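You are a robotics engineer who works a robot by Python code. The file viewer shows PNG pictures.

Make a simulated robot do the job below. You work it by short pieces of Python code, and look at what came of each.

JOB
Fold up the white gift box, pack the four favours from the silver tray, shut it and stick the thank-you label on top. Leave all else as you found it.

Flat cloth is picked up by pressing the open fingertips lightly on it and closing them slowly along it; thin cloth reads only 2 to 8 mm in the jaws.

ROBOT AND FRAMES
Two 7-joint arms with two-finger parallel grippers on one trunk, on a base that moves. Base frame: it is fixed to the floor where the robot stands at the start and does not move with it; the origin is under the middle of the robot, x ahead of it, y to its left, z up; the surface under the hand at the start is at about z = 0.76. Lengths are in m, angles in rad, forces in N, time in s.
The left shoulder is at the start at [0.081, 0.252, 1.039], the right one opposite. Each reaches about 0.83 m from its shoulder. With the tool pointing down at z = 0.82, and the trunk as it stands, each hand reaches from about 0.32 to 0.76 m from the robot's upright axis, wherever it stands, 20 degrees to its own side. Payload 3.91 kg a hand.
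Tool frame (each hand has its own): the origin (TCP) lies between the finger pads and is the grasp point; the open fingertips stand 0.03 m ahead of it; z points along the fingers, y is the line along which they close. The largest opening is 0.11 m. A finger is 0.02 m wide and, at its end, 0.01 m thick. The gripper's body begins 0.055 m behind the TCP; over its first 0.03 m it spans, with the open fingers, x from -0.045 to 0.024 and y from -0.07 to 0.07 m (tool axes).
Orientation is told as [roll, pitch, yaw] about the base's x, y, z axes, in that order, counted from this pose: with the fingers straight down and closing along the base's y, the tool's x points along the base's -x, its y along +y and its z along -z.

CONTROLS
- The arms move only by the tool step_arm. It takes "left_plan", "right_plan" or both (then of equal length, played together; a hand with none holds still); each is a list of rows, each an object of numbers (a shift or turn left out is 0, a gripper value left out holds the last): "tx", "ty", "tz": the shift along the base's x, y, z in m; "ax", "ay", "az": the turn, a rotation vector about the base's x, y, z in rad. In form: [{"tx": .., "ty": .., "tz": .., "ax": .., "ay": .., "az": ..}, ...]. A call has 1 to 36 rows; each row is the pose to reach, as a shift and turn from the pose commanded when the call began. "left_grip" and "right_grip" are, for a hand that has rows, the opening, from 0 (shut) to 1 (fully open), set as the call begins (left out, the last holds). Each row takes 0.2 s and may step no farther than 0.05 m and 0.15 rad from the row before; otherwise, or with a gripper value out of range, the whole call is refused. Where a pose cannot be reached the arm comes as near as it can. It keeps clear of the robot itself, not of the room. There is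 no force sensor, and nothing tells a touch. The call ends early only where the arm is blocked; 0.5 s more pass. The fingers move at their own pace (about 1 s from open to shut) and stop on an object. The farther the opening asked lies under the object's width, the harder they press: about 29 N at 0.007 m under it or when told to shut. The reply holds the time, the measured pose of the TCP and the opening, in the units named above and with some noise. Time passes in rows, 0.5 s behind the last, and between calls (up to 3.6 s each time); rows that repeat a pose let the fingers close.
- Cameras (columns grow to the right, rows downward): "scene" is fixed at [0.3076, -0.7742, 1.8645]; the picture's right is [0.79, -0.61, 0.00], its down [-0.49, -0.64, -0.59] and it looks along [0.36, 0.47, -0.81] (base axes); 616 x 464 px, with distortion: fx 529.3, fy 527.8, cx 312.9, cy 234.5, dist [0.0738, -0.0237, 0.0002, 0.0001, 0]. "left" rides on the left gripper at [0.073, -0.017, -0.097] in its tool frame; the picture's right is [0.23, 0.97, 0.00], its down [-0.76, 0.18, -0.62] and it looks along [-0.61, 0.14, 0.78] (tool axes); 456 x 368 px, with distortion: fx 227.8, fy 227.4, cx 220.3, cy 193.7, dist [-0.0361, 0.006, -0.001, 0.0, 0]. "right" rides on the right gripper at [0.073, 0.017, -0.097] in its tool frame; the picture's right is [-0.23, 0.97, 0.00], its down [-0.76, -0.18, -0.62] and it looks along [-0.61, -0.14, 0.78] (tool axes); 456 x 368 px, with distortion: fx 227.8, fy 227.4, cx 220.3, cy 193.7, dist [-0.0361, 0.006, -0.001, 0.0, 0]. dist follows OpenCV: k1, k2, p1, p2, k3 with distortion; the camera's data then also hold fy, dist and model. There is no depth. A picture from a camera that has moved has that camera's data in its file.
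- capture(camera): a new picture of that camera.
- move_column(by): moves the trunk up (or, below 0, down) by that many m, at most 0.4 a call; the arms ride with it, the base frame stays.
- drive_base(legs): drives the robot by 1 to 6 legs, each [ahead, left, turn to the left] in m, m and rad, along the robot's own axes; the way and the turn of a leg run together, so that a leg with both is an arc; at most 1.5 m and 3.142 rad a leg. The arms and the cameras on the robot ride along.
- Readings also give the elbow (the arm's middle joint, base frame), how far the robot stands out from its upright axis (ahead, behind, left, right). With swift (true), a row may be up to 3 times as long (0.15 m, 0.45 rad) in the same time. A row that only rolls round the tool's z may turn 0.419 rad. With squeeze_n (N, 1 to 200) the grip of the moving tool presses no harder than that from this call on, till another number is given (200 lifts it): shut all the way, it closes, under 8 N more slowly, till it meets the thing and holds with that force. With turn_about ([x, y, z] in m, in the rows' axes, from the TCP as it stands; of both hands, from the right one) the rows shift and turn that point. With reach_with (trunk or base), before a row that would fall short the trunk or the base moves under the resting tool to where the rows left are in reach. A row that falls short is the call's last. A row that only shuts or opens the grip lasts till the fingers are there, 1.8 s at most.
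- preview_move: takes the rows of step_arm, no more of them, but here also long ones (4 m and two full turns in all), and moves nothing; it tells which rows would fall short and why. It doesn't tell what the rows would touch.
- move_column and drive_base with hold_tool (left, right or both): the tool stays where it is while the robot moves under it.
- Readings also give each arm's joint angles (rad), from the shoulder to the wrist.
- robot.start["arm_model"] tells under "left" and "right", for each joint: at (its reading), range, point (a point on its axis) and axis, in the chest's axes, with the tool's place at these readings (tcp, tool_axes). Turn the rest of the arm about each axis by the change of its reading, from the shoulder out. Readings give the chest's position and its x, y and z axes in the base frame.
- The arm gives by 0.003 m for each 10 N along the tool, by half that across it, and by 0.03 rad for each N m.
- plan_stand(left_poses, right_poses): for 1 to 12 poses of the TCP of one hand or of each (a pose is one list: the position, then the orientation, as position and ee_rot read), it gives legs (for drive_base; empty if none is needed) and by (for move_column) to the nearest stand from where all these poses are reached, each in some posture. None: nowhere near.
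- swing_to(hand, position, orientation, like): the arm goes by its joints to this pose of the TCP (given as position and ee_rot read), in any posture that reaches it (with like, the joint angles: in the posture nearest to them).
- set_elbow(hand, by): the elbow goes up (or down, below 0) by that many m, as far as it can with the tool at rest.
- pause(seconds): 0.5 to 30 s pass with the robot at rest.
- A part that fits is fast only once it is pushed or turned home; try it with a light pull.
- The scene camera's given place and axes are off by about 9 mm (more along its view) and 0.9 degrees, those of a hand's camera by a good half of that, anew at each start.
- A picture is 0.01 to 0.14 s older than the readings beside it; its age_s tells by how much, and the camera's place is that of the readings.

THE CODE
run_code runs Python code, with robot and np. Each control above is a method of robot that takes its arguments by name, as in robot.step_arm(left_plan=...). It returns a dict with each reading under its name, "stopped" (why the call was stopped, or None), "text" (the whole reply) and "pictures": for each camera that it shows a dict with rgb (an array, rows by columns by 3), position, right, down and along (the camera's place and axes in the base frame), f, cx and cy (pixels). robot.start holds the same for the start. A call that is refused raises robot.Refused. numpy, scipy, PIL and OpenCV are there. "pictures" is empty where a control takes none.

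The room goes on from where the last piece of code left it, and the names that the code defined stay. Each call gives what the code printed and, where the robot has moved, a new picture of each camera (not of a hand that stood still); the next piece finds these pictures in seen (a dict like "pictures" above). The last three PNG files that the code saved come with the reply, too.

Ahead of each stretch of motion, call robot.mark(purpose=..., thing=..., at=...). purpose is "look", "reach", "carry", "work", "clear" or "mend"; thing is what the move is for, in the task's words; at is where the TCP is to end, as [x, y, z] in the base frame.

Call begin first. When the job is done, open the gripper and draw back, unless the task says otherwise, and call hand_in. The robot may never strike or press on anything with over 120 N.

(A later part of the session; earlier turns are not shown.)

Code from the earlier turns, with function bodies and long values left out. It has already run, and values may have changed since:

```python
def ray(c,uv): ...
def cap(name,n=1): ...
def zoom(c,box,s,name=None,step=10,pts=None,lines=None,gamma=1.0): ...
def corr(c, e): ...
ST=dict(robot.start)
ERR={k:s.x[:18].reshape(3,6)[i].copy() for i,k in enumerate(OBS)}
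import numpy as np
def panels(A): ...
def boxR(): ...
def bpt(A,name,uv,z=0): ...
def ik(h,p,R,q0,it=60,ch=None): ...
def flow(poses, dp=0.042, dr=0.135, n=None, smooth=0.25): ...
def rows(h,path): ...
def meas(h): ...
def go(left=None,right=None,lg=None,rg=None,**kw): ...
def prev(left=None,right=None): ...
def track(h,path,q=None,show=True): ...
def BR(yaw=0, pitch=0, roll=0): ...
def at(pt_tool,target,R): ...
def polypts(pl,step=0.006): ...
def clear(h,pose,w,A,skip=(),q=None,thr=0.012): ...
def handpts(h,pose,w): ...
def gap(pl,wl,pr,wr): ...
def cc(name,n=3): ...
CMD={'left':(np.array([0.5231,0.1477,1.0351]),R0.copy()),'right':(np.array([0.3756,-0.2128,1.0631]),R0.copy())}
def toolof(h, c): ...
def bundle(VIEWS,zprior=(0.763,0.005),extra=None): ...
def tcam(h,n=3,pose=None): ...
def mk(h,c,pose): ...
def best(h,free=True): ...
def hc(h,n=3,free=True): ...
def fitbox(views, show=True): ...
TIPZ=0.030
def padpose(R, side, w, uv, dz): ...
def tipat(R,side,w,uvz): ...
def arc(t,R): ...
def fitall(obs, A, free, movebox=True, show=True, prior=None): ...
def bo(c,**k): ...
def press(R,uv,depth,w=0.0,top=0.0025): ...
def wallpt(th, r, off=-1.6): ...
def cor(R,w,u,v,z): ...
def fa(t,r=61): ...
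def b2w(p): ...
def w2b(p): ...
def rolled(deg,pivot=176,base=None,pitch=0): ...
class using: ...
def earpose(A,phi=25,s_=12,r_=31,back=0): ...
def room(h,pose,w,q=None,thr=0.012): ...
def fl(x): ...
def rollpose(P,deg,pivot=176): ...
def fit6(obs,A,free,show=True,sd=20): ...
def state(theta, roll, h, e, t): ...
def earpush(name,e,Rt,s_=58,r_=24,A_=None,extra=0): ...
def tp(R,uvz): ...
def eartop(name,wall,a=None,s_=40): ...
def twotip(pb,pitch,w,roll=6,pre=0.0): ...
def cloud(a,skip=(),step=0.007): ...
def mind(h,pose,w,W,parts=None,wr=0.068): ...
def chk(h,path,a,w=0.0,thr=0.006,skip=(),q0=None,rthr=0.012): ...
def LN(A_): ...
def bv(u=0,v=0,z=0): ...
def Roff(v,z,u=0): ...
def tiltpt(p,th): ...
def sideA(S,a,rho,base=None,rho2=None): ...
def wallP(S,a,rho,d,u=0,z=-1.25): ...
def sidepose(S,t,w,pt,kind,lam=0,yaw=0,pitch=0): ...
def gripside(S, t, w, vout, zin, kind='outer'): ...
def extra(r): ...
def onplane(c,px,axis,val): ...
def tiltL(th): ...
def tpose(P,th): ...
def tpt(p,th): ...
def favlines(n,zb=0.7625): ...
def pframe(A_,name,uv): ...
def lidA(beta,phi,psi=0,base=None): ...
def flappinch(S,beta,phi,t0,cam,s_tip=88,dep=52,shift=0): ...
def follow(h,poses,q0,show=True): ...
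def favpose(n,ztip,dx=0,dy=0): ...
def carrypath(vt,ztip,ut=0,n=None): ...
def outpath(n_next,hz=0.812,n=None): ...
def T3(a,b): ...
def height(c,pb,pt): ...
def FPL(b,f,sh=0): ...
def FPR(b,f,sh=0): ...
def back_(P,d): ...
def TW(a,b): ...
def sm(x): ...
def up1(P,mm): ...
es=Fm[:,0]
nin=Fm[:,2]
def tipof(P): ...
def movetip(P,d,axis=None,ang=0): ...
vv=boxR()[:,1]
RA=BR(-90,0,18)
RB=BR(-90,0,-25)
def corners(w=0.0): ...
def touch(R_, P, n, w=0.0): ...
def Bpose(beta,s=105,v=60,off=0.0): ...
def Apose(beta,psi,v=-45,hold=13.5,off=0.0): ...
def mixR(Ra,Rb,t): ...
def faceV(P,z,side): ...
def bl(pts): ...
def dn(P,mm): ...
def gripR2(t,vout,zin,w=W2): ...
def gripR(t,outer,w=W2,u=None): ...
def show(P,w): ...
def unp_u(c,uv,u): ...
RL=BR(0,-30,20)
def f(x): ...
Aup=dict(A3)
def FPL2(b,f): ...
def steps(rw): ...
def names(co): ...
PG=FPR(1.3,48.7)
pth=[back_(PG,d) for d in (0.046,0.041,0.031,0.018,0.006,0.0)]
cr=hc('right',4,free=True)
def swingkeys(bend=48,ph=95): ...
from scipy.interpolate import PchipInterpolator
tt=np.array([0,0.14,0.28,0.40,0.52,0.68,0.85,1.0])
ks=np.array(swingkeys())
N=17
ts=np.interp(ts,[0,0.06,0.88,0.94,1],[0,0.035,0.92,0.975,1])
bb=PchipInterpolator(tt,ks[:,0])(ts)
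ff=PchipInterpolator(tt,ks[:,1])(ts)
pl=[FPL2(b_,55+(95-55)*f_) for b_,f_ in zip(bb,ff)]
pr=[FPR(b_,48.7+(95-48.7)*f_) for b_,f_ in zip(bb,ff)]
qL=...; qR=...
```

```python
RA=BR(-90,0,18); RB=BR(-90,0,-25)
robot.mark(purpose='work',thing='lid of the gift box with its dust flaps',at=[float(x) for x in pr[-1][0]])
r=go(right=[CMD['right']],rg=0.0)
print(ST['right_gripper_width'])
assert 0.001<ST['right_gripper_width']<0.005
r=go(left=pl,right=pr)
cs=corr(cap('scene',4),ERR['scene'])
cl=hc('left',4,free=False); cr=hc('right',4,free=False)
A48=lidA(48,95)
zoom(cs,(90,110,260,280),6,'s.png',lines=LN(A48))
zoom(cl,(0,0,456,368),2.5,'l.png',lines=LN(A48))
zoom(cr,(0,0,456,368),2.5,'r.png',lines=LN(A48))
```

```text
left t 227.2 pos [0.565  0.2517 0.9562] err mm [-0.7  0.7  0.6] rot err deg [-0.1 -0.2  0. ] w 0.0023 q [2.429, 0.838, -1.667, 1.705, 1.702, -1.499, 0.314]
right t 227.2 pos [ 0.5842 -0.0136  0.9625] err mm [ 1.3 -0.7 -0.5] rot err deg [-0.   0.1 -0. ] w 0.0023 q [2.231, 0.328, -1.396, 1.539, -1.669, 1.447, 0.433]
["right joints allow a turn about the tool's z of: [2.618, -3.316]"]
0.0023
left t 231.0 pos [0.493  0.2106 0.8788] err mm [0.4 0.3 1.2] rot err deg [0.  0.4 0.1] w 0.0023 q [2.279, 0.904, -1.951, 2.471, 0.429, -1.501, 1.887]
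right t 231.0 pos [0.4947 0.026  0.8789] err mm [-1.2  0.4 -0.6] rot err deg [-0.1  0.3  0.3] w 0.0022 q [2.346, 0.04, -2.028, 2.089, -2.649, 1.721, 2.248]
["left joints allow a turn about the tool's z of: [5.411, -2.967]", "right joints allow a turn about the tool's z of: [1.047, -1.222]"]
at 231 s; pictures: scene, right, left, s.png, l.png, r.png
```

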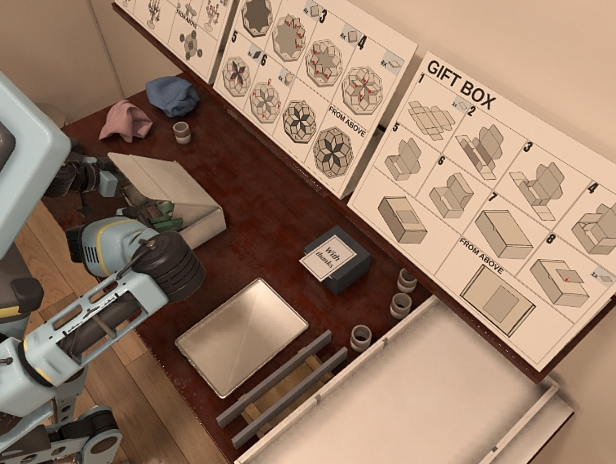

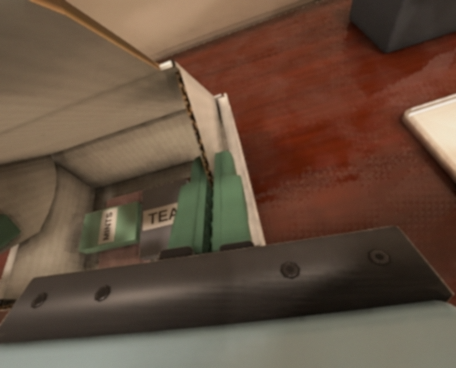

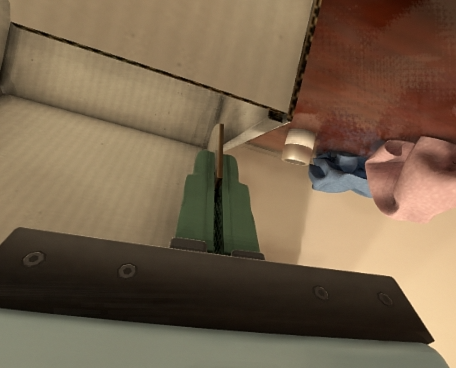

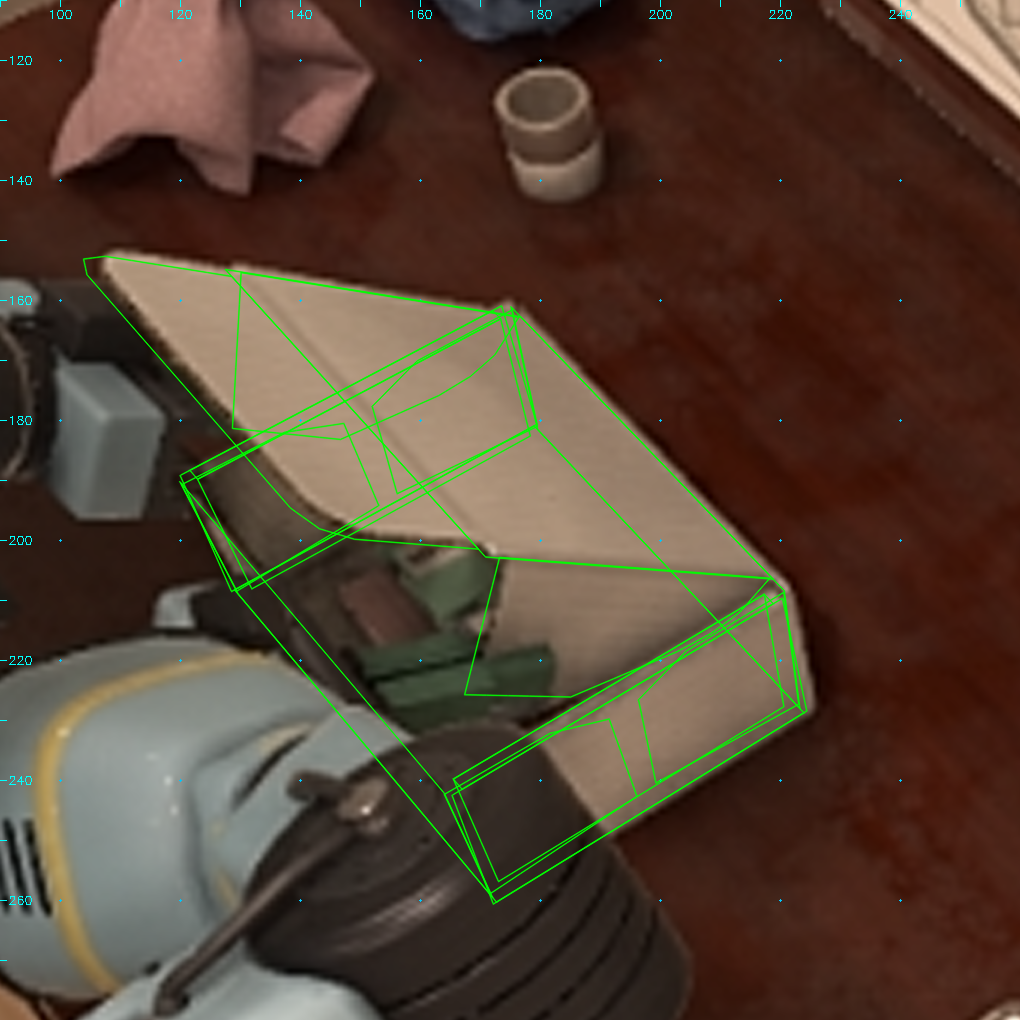

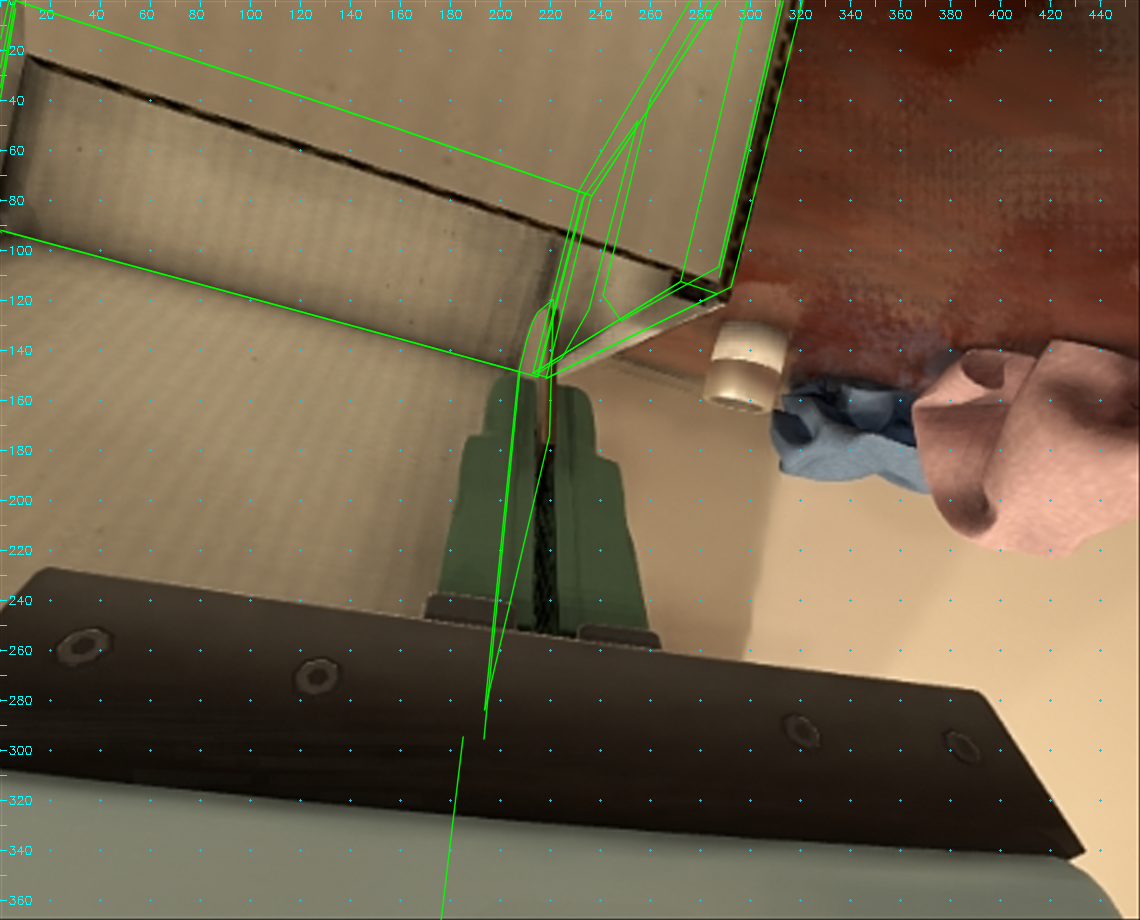

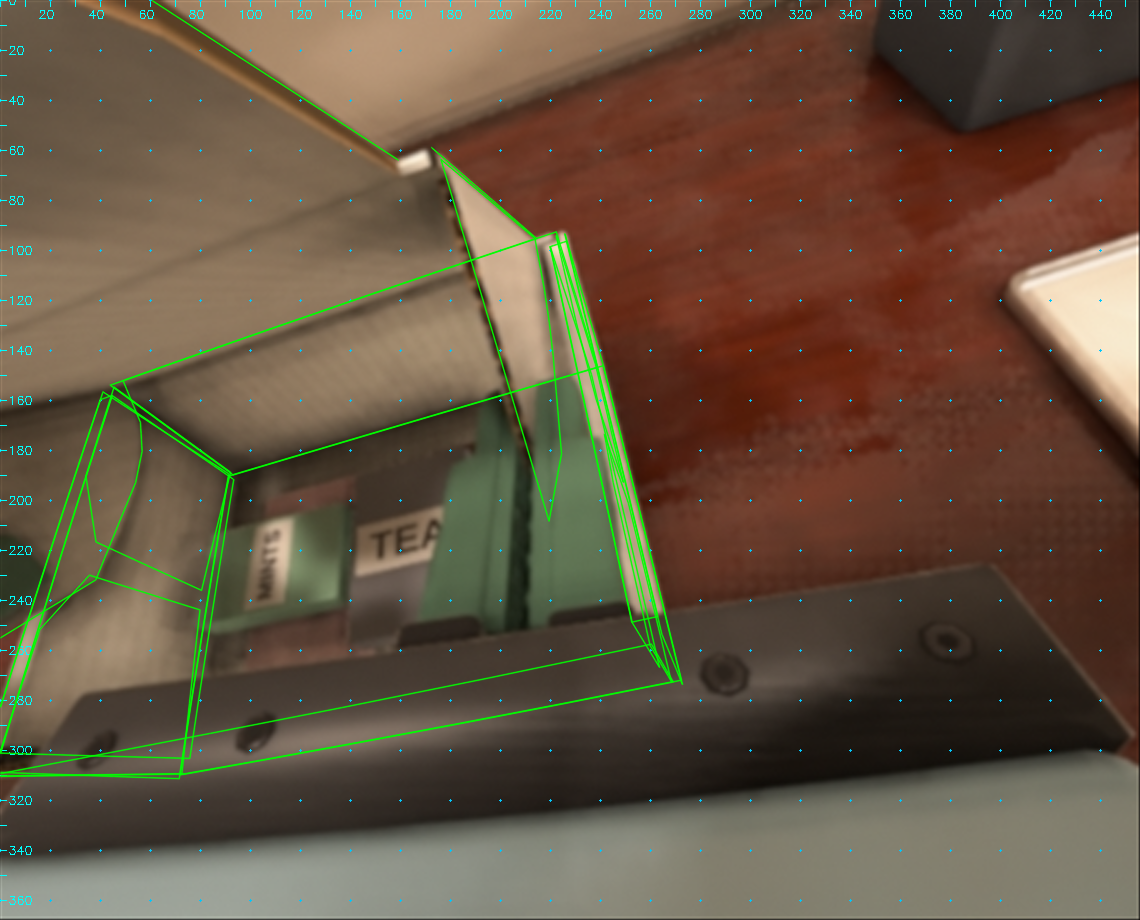

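```python
print(es,vv,nin)
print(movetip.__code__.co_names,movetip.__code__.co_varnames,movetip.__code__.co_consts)
be=np.radians(48)
Rb=boxR()
es=Rb@np.array([-np.sin(be),0,np.cos(be)]); vv=Rb@np.array([0,1,0.]); nin_=Rb@np.array([-np.cos(be),0,-np.sin(be)])
print(es,vv,nin_)
PL=CMD['left']
A_=lidA(48,95); A_['dL']=86.5
q=np.array(ST['left_joint angles'])
for d,x,ang in [(0,0,0),(0,-2,8),(2,-3,16),(8,-3,24),(18,-1,31),(32,2,37),(46,6,40),(54,28,42),(56,52,43)]:
    P=movetip(PL,(es*d+vv*x)*1e-3,nin_,ang)
    q,e=ik('left',P[0],P[1],q)
    print((d,x,ang),show(P,0.048),np.round(w2b(P[0]-P[1][:,2]*0.2)),np.round(q,2),'%.4f'%e,[(a,b,float(c)) for a,b,c in clear('left',P,0.048,A_,q=q,thr=0.010)])
PB=Bpose(48,off=1.0); print(show(PB,0),np.round(PB[1],2))
```

```text
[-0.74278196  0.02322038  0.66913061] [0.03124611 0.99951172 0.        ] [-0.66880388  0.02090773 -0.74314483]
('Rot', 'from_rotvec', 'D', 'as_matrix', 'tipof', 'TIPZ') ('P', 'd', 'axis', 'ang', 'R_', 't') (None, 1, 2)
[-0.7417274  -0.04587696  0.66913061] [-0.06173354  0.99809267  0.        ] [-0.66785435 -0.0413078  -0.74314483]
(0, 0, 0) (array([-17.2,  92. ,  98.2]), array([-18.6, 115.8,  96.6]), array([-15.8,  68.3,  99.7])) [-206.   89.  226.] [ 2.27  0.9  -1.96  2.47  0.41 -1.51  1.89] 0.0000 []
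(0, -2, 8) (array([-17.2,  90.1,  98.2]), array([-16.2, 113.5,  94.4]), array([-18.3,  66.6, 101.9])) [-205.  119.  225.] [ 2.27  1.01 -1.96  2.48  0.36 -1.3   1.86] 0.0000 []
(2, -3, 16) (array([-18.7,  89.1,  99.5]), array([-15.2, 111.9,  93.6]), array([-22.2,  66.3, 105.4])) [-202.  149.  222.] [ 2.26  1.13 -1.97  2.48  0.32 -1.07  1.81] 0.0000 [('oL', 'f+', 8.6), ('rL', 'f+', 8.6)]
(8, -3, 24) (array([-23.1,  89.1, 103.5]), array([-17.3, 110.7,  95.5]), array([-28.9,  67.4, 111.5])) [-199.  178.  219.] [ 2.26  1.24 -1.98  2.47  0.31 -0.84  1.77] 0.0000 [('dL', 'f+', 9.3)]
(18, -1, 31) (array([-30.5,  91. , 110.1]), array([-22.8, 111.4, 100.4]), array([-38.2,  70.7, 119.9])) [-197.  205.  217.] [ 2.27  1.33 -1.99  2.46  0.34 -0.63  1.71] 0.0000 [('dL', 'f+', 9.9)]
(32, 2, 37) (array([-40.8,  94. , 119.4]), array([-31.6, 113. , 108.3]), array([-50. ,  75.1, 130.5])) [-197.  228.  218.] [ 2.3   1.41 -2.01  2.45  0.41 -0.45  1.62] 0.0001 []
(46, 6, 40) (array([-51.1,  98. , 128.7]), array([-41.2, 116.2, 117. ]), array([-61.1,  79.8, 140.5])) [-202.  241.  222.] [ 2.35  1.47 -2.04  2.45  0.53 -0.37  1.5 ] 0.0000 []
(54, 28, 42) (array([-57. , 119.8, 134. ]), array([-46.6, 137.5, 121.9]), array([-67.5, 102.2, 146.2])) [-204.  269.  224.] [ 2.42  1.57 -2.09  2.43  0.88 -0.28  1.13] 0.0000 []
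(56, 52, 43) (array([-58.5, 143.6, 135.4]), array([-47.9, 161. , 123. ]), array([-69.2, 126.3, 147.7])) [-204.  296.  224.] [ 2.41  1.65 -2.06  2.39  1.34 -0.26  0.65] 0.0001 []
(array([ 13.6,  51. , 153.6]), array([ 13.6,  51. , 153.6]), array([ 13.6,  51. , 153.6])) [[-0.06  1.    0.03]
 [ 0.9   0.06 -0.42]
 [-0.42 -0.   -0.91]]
at 231 s; pictures: none, as the robot has not moved
```

```python
EK=[movetip(PL,(es*d+vv*x)*1e-3,nin_,ang) for d,x,ang in [(0,-2,8),(2,-3,16),(8,-3,24),(18,-1,31),(32,2,37),(46,6,40),(54,28,42)]]
Re=EK[-1][1]
OUT=tp(mixR(Re,RB,0.25),(-40,152,158))
p1=flow([PL]+EK+[OUT],n=12,smooth=0.12)
def rep(h,path,w,A_,other=None,thr=0.012,q=None,skip=()):
    q=np.array(ST[h+'_joint angles']) if q is None else q
    for P in path:
        q,e=ik(h,P[0],P[1],q)
        g=None
        if other is not None: g=gap(P,w,other,0.002) if h=='left' else gap(other,0.002,P,w)
        print(show(P,0)[0],g,np.round(q,2),'' if e<1e-3 else 'IKERR %.4f'%e,[(a,b,float(c)) for a,b,c in clear(h,P,w,A_,q=q,thr=thr,skip=skip)],room(h,P,w,q,0.02) or '')
    return q
q=rep('left',p1,0.048,A_,CMD['right'])
print(steps(rows('left',p1)))
p2=flow([OUT,tp(mixR(Re,RB,0.6),(2,135,182)),tp(mixR(Re,RB,0.95),(22,78,178)),Bpose(48,off=12),Bpose(48,off=2.5)],n=11,smooth=0.15)
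print('---'); q=rep('left',p2,0.0,A_,CMD['right'],q=q)
print(steps(rows('left',p1+p2)))
print(robot.preview_move(left_plan=rows('left',p1+p2))['text'][:600])
```

```text
[-17.2  91.2  98.1] 43.8 [ 2.27  0.95 -1.96  2.48  0.39 -1.42  1.88]  [('tuck', 'body', 11.6), ('rL', 'f+', 11.9)] 
[-17.5  89.9  98.4] 51.7 [ 2.27  1.03 -1.96  2.49  0.35 -1.26  1.85]  [('tuck', 'body', 11.7), ('oL', 'f+', 9.9), ('rL', 'f+', 9.8)] 
[-18.7  89.2  99.5] 61.1 [ 2.26  1.12 -1.97  2.48  0.32 -1.09  1.82]  [('tuck', 'body', 11.7), ('dL', 'f+', 10.7), ('oL', 'f+', 8.8), ('rL', 'f+', 8.8)] 
[-21.7  89.  102.2] 71.4 [ 2.26  1.21 -1.97  2.48  0.31 -0.91  1.78]  [('tuck', 'body', 11.6), ('dL', 'f+', 9.7), ('oL', 'f+', 9.8), ('rL', 'f+', 9.7)] 
[-26.9  90.1 106.9] 83.6 [ 2.27  1.29 -1.98  2.46  0.32 -0.73  1.74]  [('tuck', 'body', 11.6), ('dL', 'f+', 9.6)] 
[-35.1  92.4 114.3] 94.1 [ 2.28  1.37 -1.99  2.45  0.36 -0.55  1.68]  [('dL', 'f+', 10.7)] 
[-48.9  98.8 126.8] 96.8 [ 2.34  1.46 -2.03  2.45  0.52 -0.38  1.52]  [] 
[-55.7 121.4 135.6] 118.2 [ 2.44  1.57 -2.09  2.42  1.01 -0.29  0.99]  [] 
[-50.8 131.2 142.8] 130.0 [ 2.48  1.58 -2.05  2.35  1.52 -0.34  0.46]  [] 
[-45.8 140.7 149.9] 141.7 [ 2.51  1.57 -2.02  2.29  1.81 -0.45  0.12]  [] 
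[-41.8 148.5 155.5] 151.2 [ 2.53  1.55 -2.    2.23  1.95 -0.54 -0.06]  [] 
[-40. 152. 158.] 155.0 [ 2.54  1.54 -1.99  2.2   2.   -0.58 -0.12]  [] 
(np.float64(0.0262), 0.107)
---
[-34.6 149.5 161.1] 172.7 [ 2.55  1.5  -1.98  2.16  2.04 -0.63 -0.18]  [] 
[-24.7 145.2 166.8] 171.3 [ 2.56  1.43 -1.96  2.09  2.1  -0.72 -0.29]  [] 
[-14.8 141.2 172.4] 171.0 [ 2.57  1.35 -1.94  2.01  2.15 -0.81 -0.38]  [] 
[ -4.9 137.4 178.1] 171.9 [ 2.57  1.27 -1.93  1.93  2.19 -0.9  -0.48]  [] 
[  3.3 130.5 181.5] 169.6 [ 2.58  1.19 -1.91  1.86  2.2  -0.98 -0.55]  [] 
[  7.9 116.9 180.6] 159.9 [ 2.58  1.11 -1.91  1.81  2.2  -1.03 -0.61]  [] 
[ 12.6 103.4 179.6] 151.1 [ 2.58  1.03 -1.9   1.76  2.19 -1.09 -0.66]  [] 
[ 17.4  90.1 178.7] 143.6 [ 2.58  0.94 -1.9   1.7   2.18 -1.15 -0.72]  [] 
[ 21.4  74.6 175.4] 134.8 [ 2.57  0.86 -1.9   1.65  2.17 -1.19 -0.77]  [] 
[ 19.3  55.3 162.3] 119.9 [ 2.56  0.8  -1.91  1.66  2.15 -1.18 -0.77]  [] 
[ 14.6  51.  154.7] 113.6 [ 2.55  0.8  -1.92  1.68  2.13 -1.16 -0.76]  [('lid', 'f+', 10.5), ('lid', 'f-', 4.0)] 
(np.float64(0.0262), 0.119)
every row is in reach
at 231 s; pictures: scene
```

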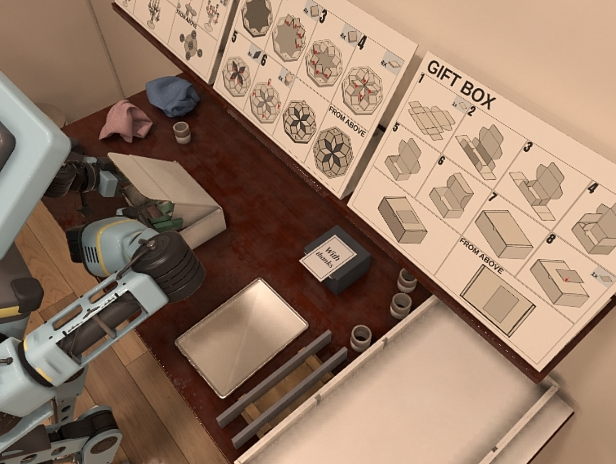

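```python
print([[(a,b,float(c)) for a,b,c in clear('left',P,0.048,A_,thr=0.02)] for P in p2[:6]])
robot.mark(purpose='clear',thing='left dust flap of the lid',at=[float(x) for x in OUT[0]])
r=go(left=[PL]+p1,lg=0.048/0.11)
cs=corr(cap('scene',4),ERR['scene'])
cl=hc('left',4,free=True); cr=hc('right',4,free=False)
zoom(cs,(90,110,260,280),6,'s.png',lines=LN(A_))
zoom(cl,(0,0,456,368),2.5,'l.png',lines=LN(A_))
zoom(cr,(0,0,456,368),2.5,'r.png',lines=LN(A_))
```

```text
[[], [], [], [], [], [('lid', 'f-', 13.0), ('tuck', 'f-', 16.3), ('dL', 'f-', 14.1)]]
left t 234.6 pos [0.4744 0.2911 0.9369] err mm [-1.2 -0.5  0. ] rot err deg [-0.2 -0.2 -0.3] w 0.0482 q [2.438, 1.55, -1.888, 2.199, 2.012, -0.586, -0.133]
right t 234.6 pos [0.4947 0.0259 0.8789] err mm [-1.2  0.3 -0.6] rot err deg [-0.1  0.3  0.3] w 0.0022 q [2.346, 0.04, -2.026, 2.089, -2.649, 1.723, 2.248]
["left joints allow a turn about the tool's z of: [2.793, -3.142]"]
at 235 s; pictures: scene, left, s.png, l.png, r.png
```

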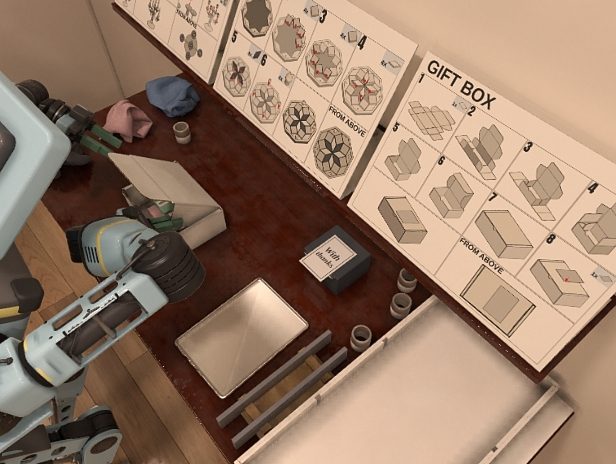

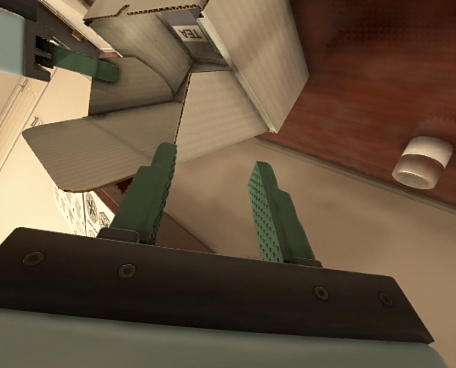

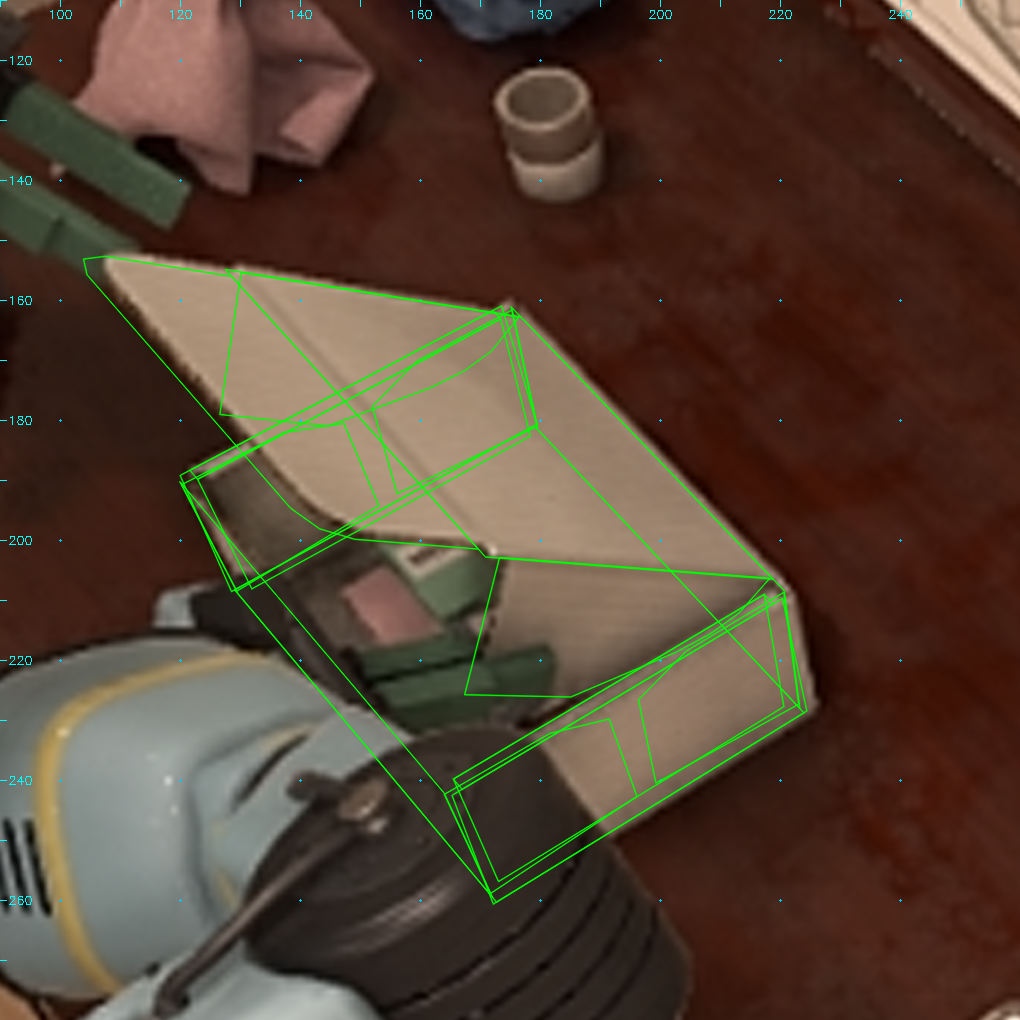

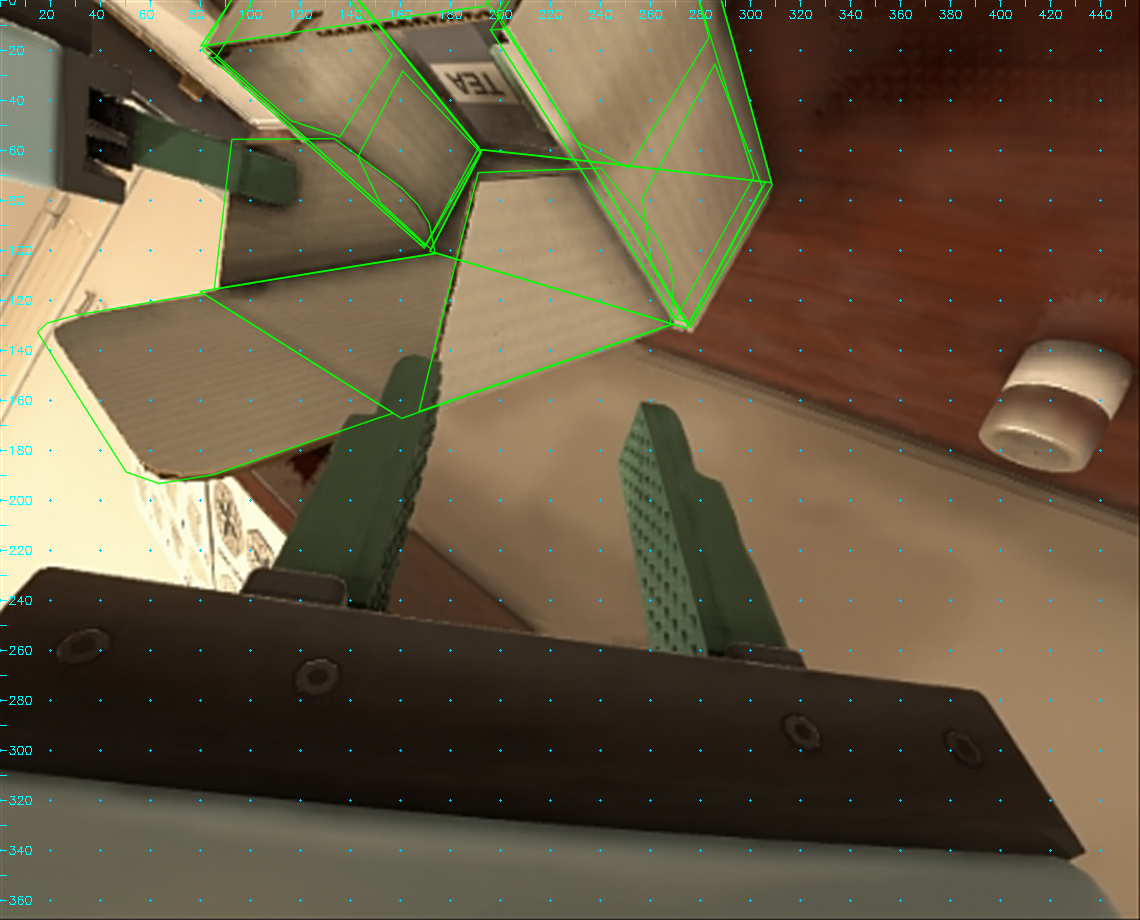

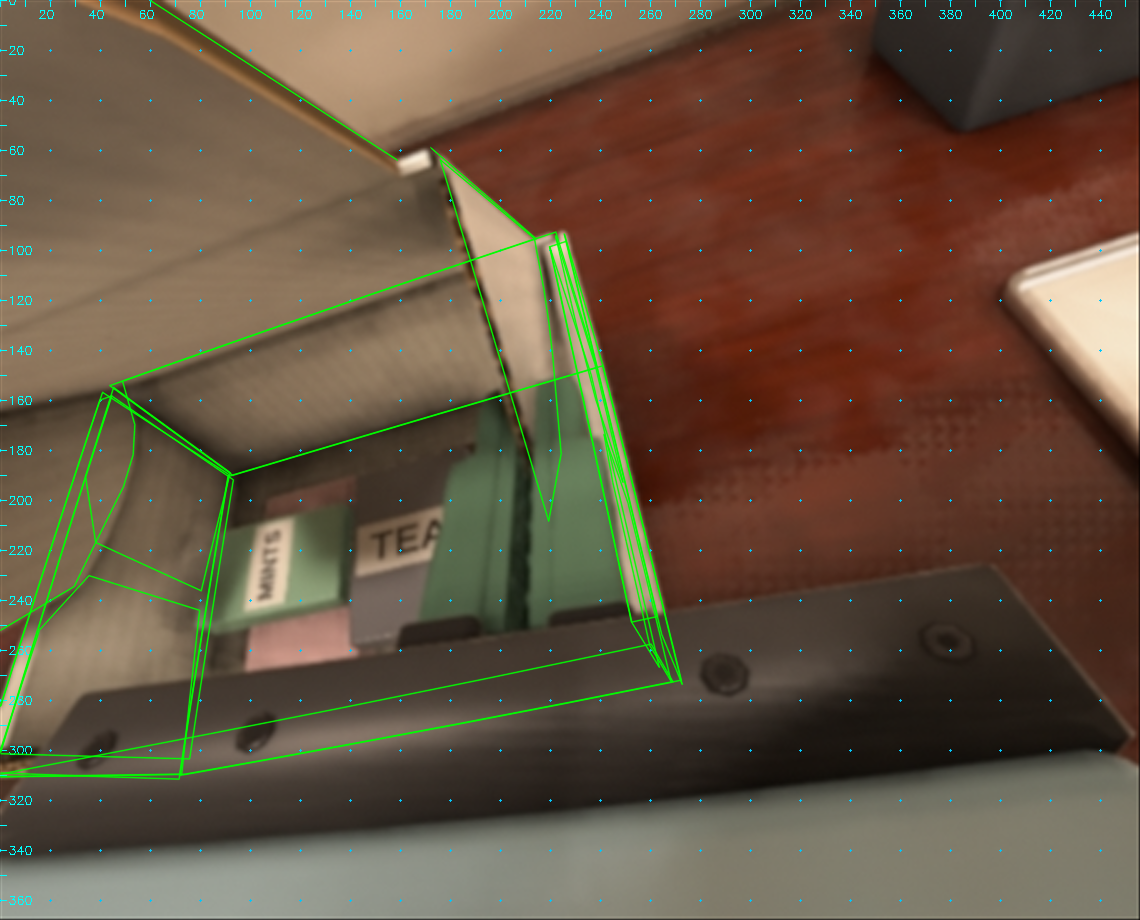

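```python
cl=hc('left',6,free=True); cs=corr(cap('scene',8),ERR['scene'])
zoom(cl,(10,100,190,205),6.5,'l.png',step=10)
zoom(cs,(95,145,185,210),12,'s.png',step=5)
def unp_panel(c,uv,A,name,zoff=0):
    o=bpt(A,name,(305,0),zoff); ex=bpt(A,name,(306,0),zoff)-o; ey=bpt(A,name,(305,1),zoff)-o
    d=ray(c,uv); d=d[-1] if isinstance(d,tuple) else d
    M=np.c_[ex,ey,-np.array(d)]; s_=np.linalg.solve(M,np.array(c['position'])-o)
    return np.array([305+s_[0],s_[1]])
for uv in [(22.5,135),(40,161),(57,186)]: print('L',unp_panel(cl,uv,A_,'tuck'))
for uv in [(107.5,156),(125,176),(141,194)]: print('S',unp_panel(cs,uv,A_,'tuck'))
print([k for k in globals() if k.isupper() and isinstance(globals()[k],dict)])
```

```text
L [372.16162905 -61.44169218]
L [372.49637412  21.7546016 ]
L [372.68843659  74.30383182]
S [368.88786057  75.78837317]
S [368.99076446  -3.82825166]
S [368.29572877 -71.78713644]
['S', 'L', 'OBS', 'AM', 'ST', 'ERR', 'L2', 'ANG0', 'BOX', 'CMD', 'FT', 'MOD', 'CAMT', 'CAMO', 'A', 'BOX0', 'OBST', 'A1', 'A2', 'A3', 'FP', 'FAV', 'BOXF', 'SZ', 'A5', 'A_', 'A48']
at 235 s; pictures: l.png, s.png
```

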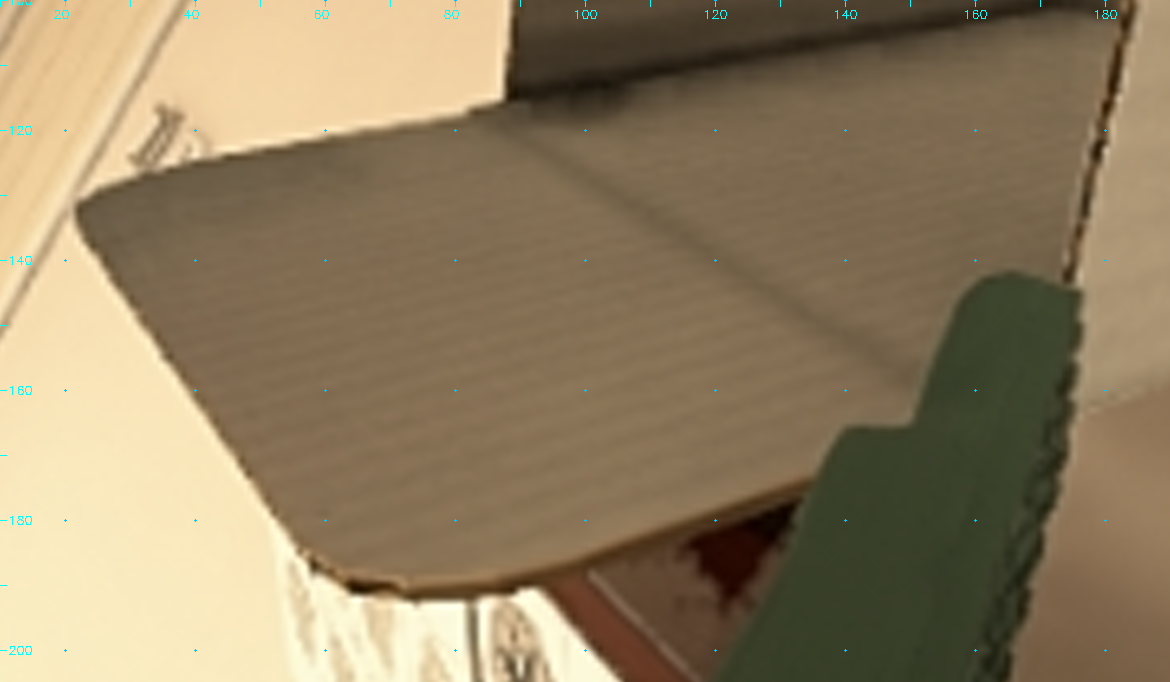

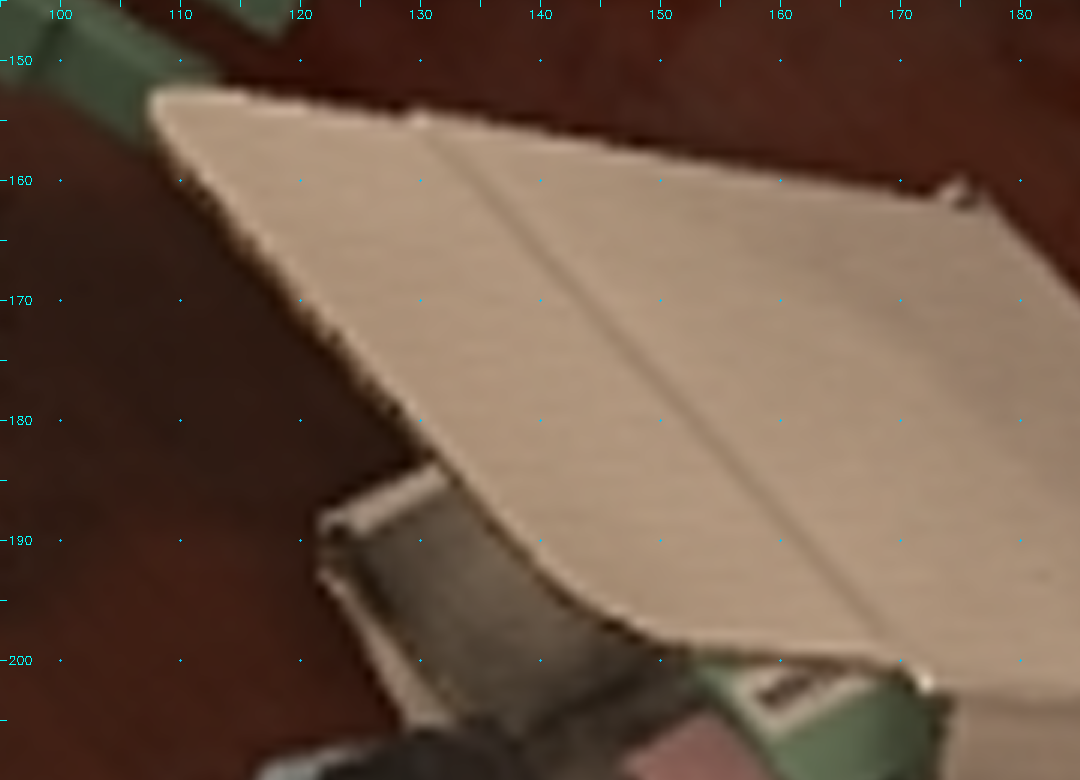

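```python
p2=flow([OUT,tp(mixR(Re,RB,0.6),(2,135,182)),tp(mixR(Re,RB,0.95),(22,78,178)),Bpose(48,off=12),Bpose(48,off=1.0)],n=11,smooth=0.15)
p2=p2[:-1]+[Bpose(48,off=3.5),p2[-1]]
print(steps(rows('left',p2)))
robot.mark(purpose='reach',thing='lid of the gift box',at=[float(x) for x in p2[-1][0]])
r=go(left=p2,lg=0.0)
cs=corr(cap('scene',4),ERR['scene'])
cl=hc('left',4,free=True); cr=hc('right',4,free=False)
zoom(cs,(90,110,260,280),6,'s.png',lines=LN(A_))
zoom(cl,(0,0,456,368),2.5,'l.png',lines=LN(A_))
```

```text
(np.float64(0.024), 0.12)
left t 237.3 pos [0.5496 0.1863 0.9437] err mm [-0.6  0.8 -0.2] rot err deg [-0.2 -0.1  0. ] w 0.0 q [2.545, 0.808, -1.897, 1.691, 2.122, -1.168, -0.745]
right t 237.3 pos [0.4948 0.0258 0.8789] err mm [-1.1  0.2 -0.6] rot err deg [0.  0.3 0.3] w 0.0022 q [2.349, 0.042, -2.019, 2.091, -2.648, 1.726, 2.243]
["left joints allow a turn about the tool's z of: [2.269, -4.014]"]
at 237 s; pictures: scene, left, s.png, l.png
```

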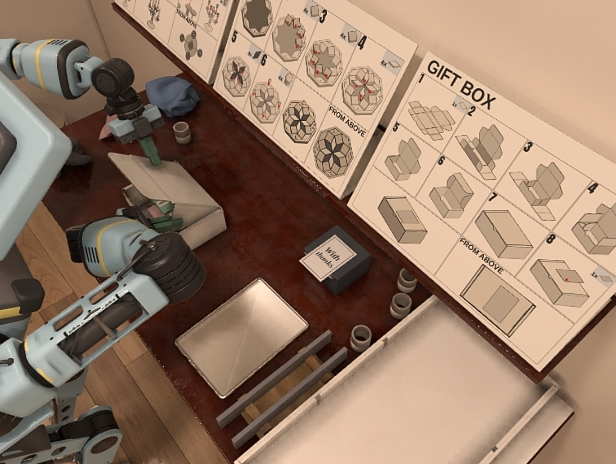

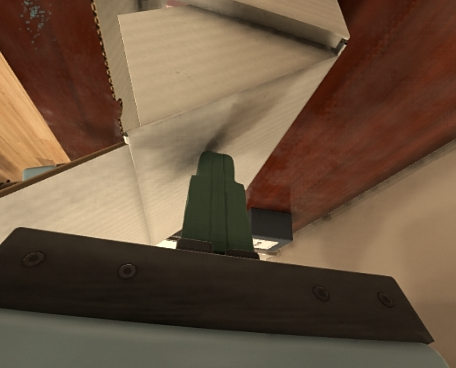

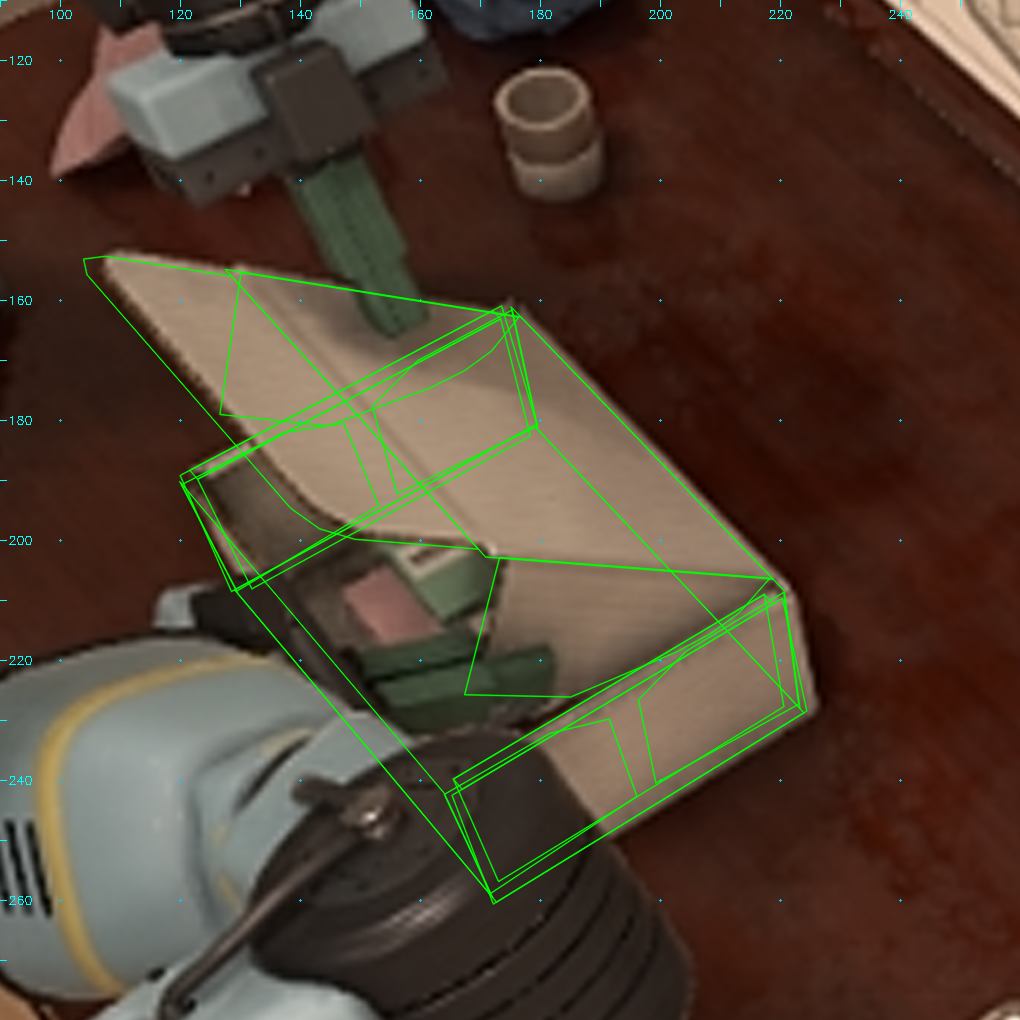

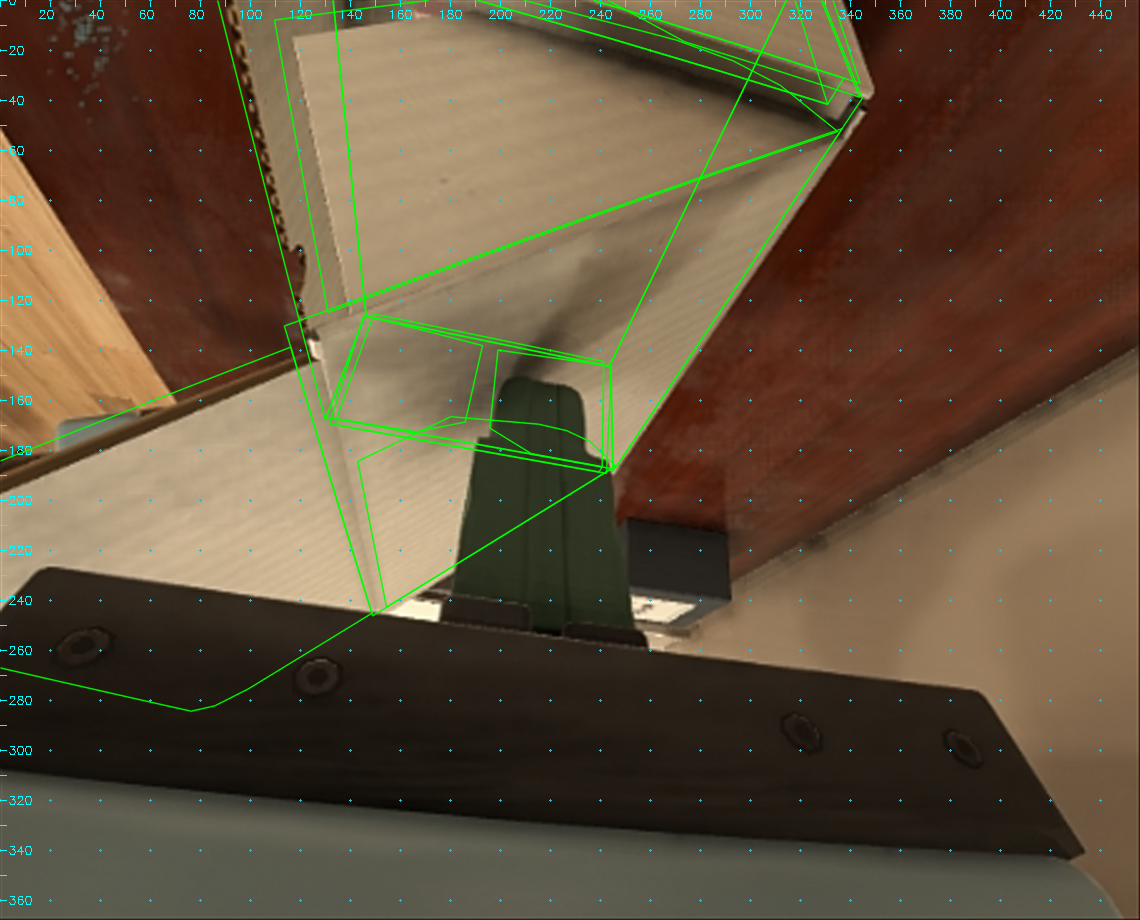

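```python
TL=67.0
def Apose2(beta,psi,R_,v=-45,yc=-4.0,off=0.0,du=0.0):
    A=lidA(beta,90,psi)
    cre=w2b(bpt(A,'tuck',(305,0))); edg=w2b(bpt(A,'tuck',(305+TL,0)))
    d=(edg-cre); d/=np.linalg.norm(d); nout=np.array([d[2],0,-d[0]])   # outer normal
    Rb_=boxR().T@R_
    xs=-10 if Rb_[2,0]>0 else 10
    y_=Rb_[:,1]
    edge_top=edg+nout*1.3
    if np.dot(y_,nout)>0:   # finger edge rises away from the face: contact at the free edge
        c=edge_top; loc=np.array([xs,yc,TIPZ*1e3])
    else:
        c=edge_top-d*(9.0-yc); loc=np.array([xs,9.0,TIPZ*1e3])
    c=c+nout*off+np.array([du,v,0])
    return at(loc*1e-3,b2w(c),R_)
TK=[(48,0),(49,15),(50,35),(52,60),(55,83),(59,96),(62,101),(65,101),(68,99.5)]
for pit in (-20,-12):
    RA2=BR(-90,pit,18); print('pitch',pit)
    q=np.array([2.3,0.3,-1.6,1.8,-1.9,1.3,0.0])
    for b_,p_ in TK:
        P=Apose2(b_,p_,RA2); Ak=lidA(b_,88,p_)
        q,e=ik('right',P[0],P[1],q)
        print((b_,p_),show(P,0)[0],'edge',np.round(w2b(bpt(Ak,'tuck',(305+TL,0)))[[0,2]],1),gap(Bpose(b_),0,P,0),np.round(q,2),'%.4f'%e,[(a,b,float(c)) for a,b,c in clear('right',P,0.0,Ak,q=q,thr=0.010) if not(a=='tuck' and b[0]=='f')])
```

```text
pitch -20
(48, 0) [-77.4 -36.  228.9] edge [-82.  223.6] 76.4 [ 2.43  0.21 -1.4   1.85 -1.62  1.42  0.11] 0.0000 []
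(49, 15) [-90.  -36.  211.4] edge [-94.3 205.9] 83.2 [ 2.41  0.22 -1.42  1.91 -1.65  1.41  0.16] 0.0000 []
(50, 35) [-98.8 -36.  185.7] edge [-102.6  180. ] 84.5 [ 2.38  0.22 -1.46  1.97 -1.7   1.38  0.22] 0.0000 []
(52, 60) [-98.1 -34.6 150.8] edge [-101.2  144.6] 61.5 [ 2.32  0.22 -1.52  1.99 -1.78  1.34  0.25] 0.0000 []
(55, 83) [-89.  -34.6 123.9] edge [-88.4 113.2] 44.5 [ 2.28  0.22 -1.56  1.98 -1.84  1.31  0.24] 0.0000 []
(59, 96) [-81.4 -34.6 105.8] edge [-77.3  93.3] 33.1 [ 2.25  0.22 -1.59  1.96 -1.88  1.28  0.23] 0.0000 []
(62, 101) [-78.2 -34.6  96. ] edge [-72.4  83. ] 28.3 [ 2.23  0.22 -1.61  1.95 -1.9   1.27  0.22] 0.0000 [('tuck', 'g+', 9.0)]
(65, 101) [-79.  -34.6  88.1] edge [-72.5  75. ] 26.7 [ 2.22  0.22 -1.62  1.96 -1.92  1.26  0.23] 0.0000 [('F', 'f+', 8.1), ('F', 'f-', 7.7), ('tuck', 'g+', 7.7)]
(68, 99.5) [-80.7 -34.6  80.5] edge [-73.9  67.4] 25.2 [ 2.21  0.22 -1.63  1.96 -1.94  1.26  0.24] 0.0000 [('F', 'f+', 1.4), ('F', 'f-', 1.8), ('tuck', 'g+', 7.1)]
pitch -12
(48, 0) [-77.2 -35.8 228.4] edge [-82.  223.6] 76.1 [ 2.41  0.2  -1.38  1.74 -1.48  1.44 -0.01] 0.0000 []
(49, 15) [-89.9 -35.8 210.9] edge [-94.3 205.9] 78.2 [ 2.39  0.21 -1.4   1.81 -1.51  1.41  0.04] 0.0000 []
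(50, 35) [-98.6 -35.8 185.2] edge [-102.6  180. ] 74.3 [ 2.36  0.22 -1.44  1.87 -1.55  1.38  0.09] 0.0000 []
(52, 60) [-98.4 -35.  151.9] edge [-101.2  144.6] 51.8 [ 2.31  0.23 -1.49  1.9  -1.62  1.34  0.11] 0.0000 []
(55, 83) [-89.4 -35.  125. ] edge [-88.4 113.2] 35.8 [ 2.26  0.23 -1.53  1.89 -1.68  1.3   0.09] 0.0000 []
(59, 96) [-81.8 -35.  106.9] edge [-77.3  93.3] 28.1 [ 2.23  0.23 -1.56  1.87 -1.71  1.27  0.08] 0.0000 [('tuck', 'g+', 8.8)]
(62, 101) [-78.5 -35.   97.1] edge [-72.4  83. ] 25.2 [ 2.22  0.23 -1.57  1.86 -1.73  1.26  0.07] 0.0000 [('tuck', 'g+', 5.5)]
(65, 101) [-79.3 -35.   89.2] edge [-72.5  75. ] 23.7 [ 2.21  0.23 -1.58  1.86 -1.74  1.25  0.08] 0.0000 [('F', 'f+', 9.1), ('F', 'f-', 8.9), ('tuck', 'g+', 4.2)]
(68, 99.5) [-81.1 -35.   81.6] edge [-73.9  67.4] 22.3 [ 2.2   0.23 -1.59  1.87 -1.76  1.24  0.09] 0.0000 [('F', 'f+', 2.5), ('F', 'f-', 2.9), ('tuck', 'g+', 3.6)]
at 237 s; pictures: none, as the robot has not moved
```

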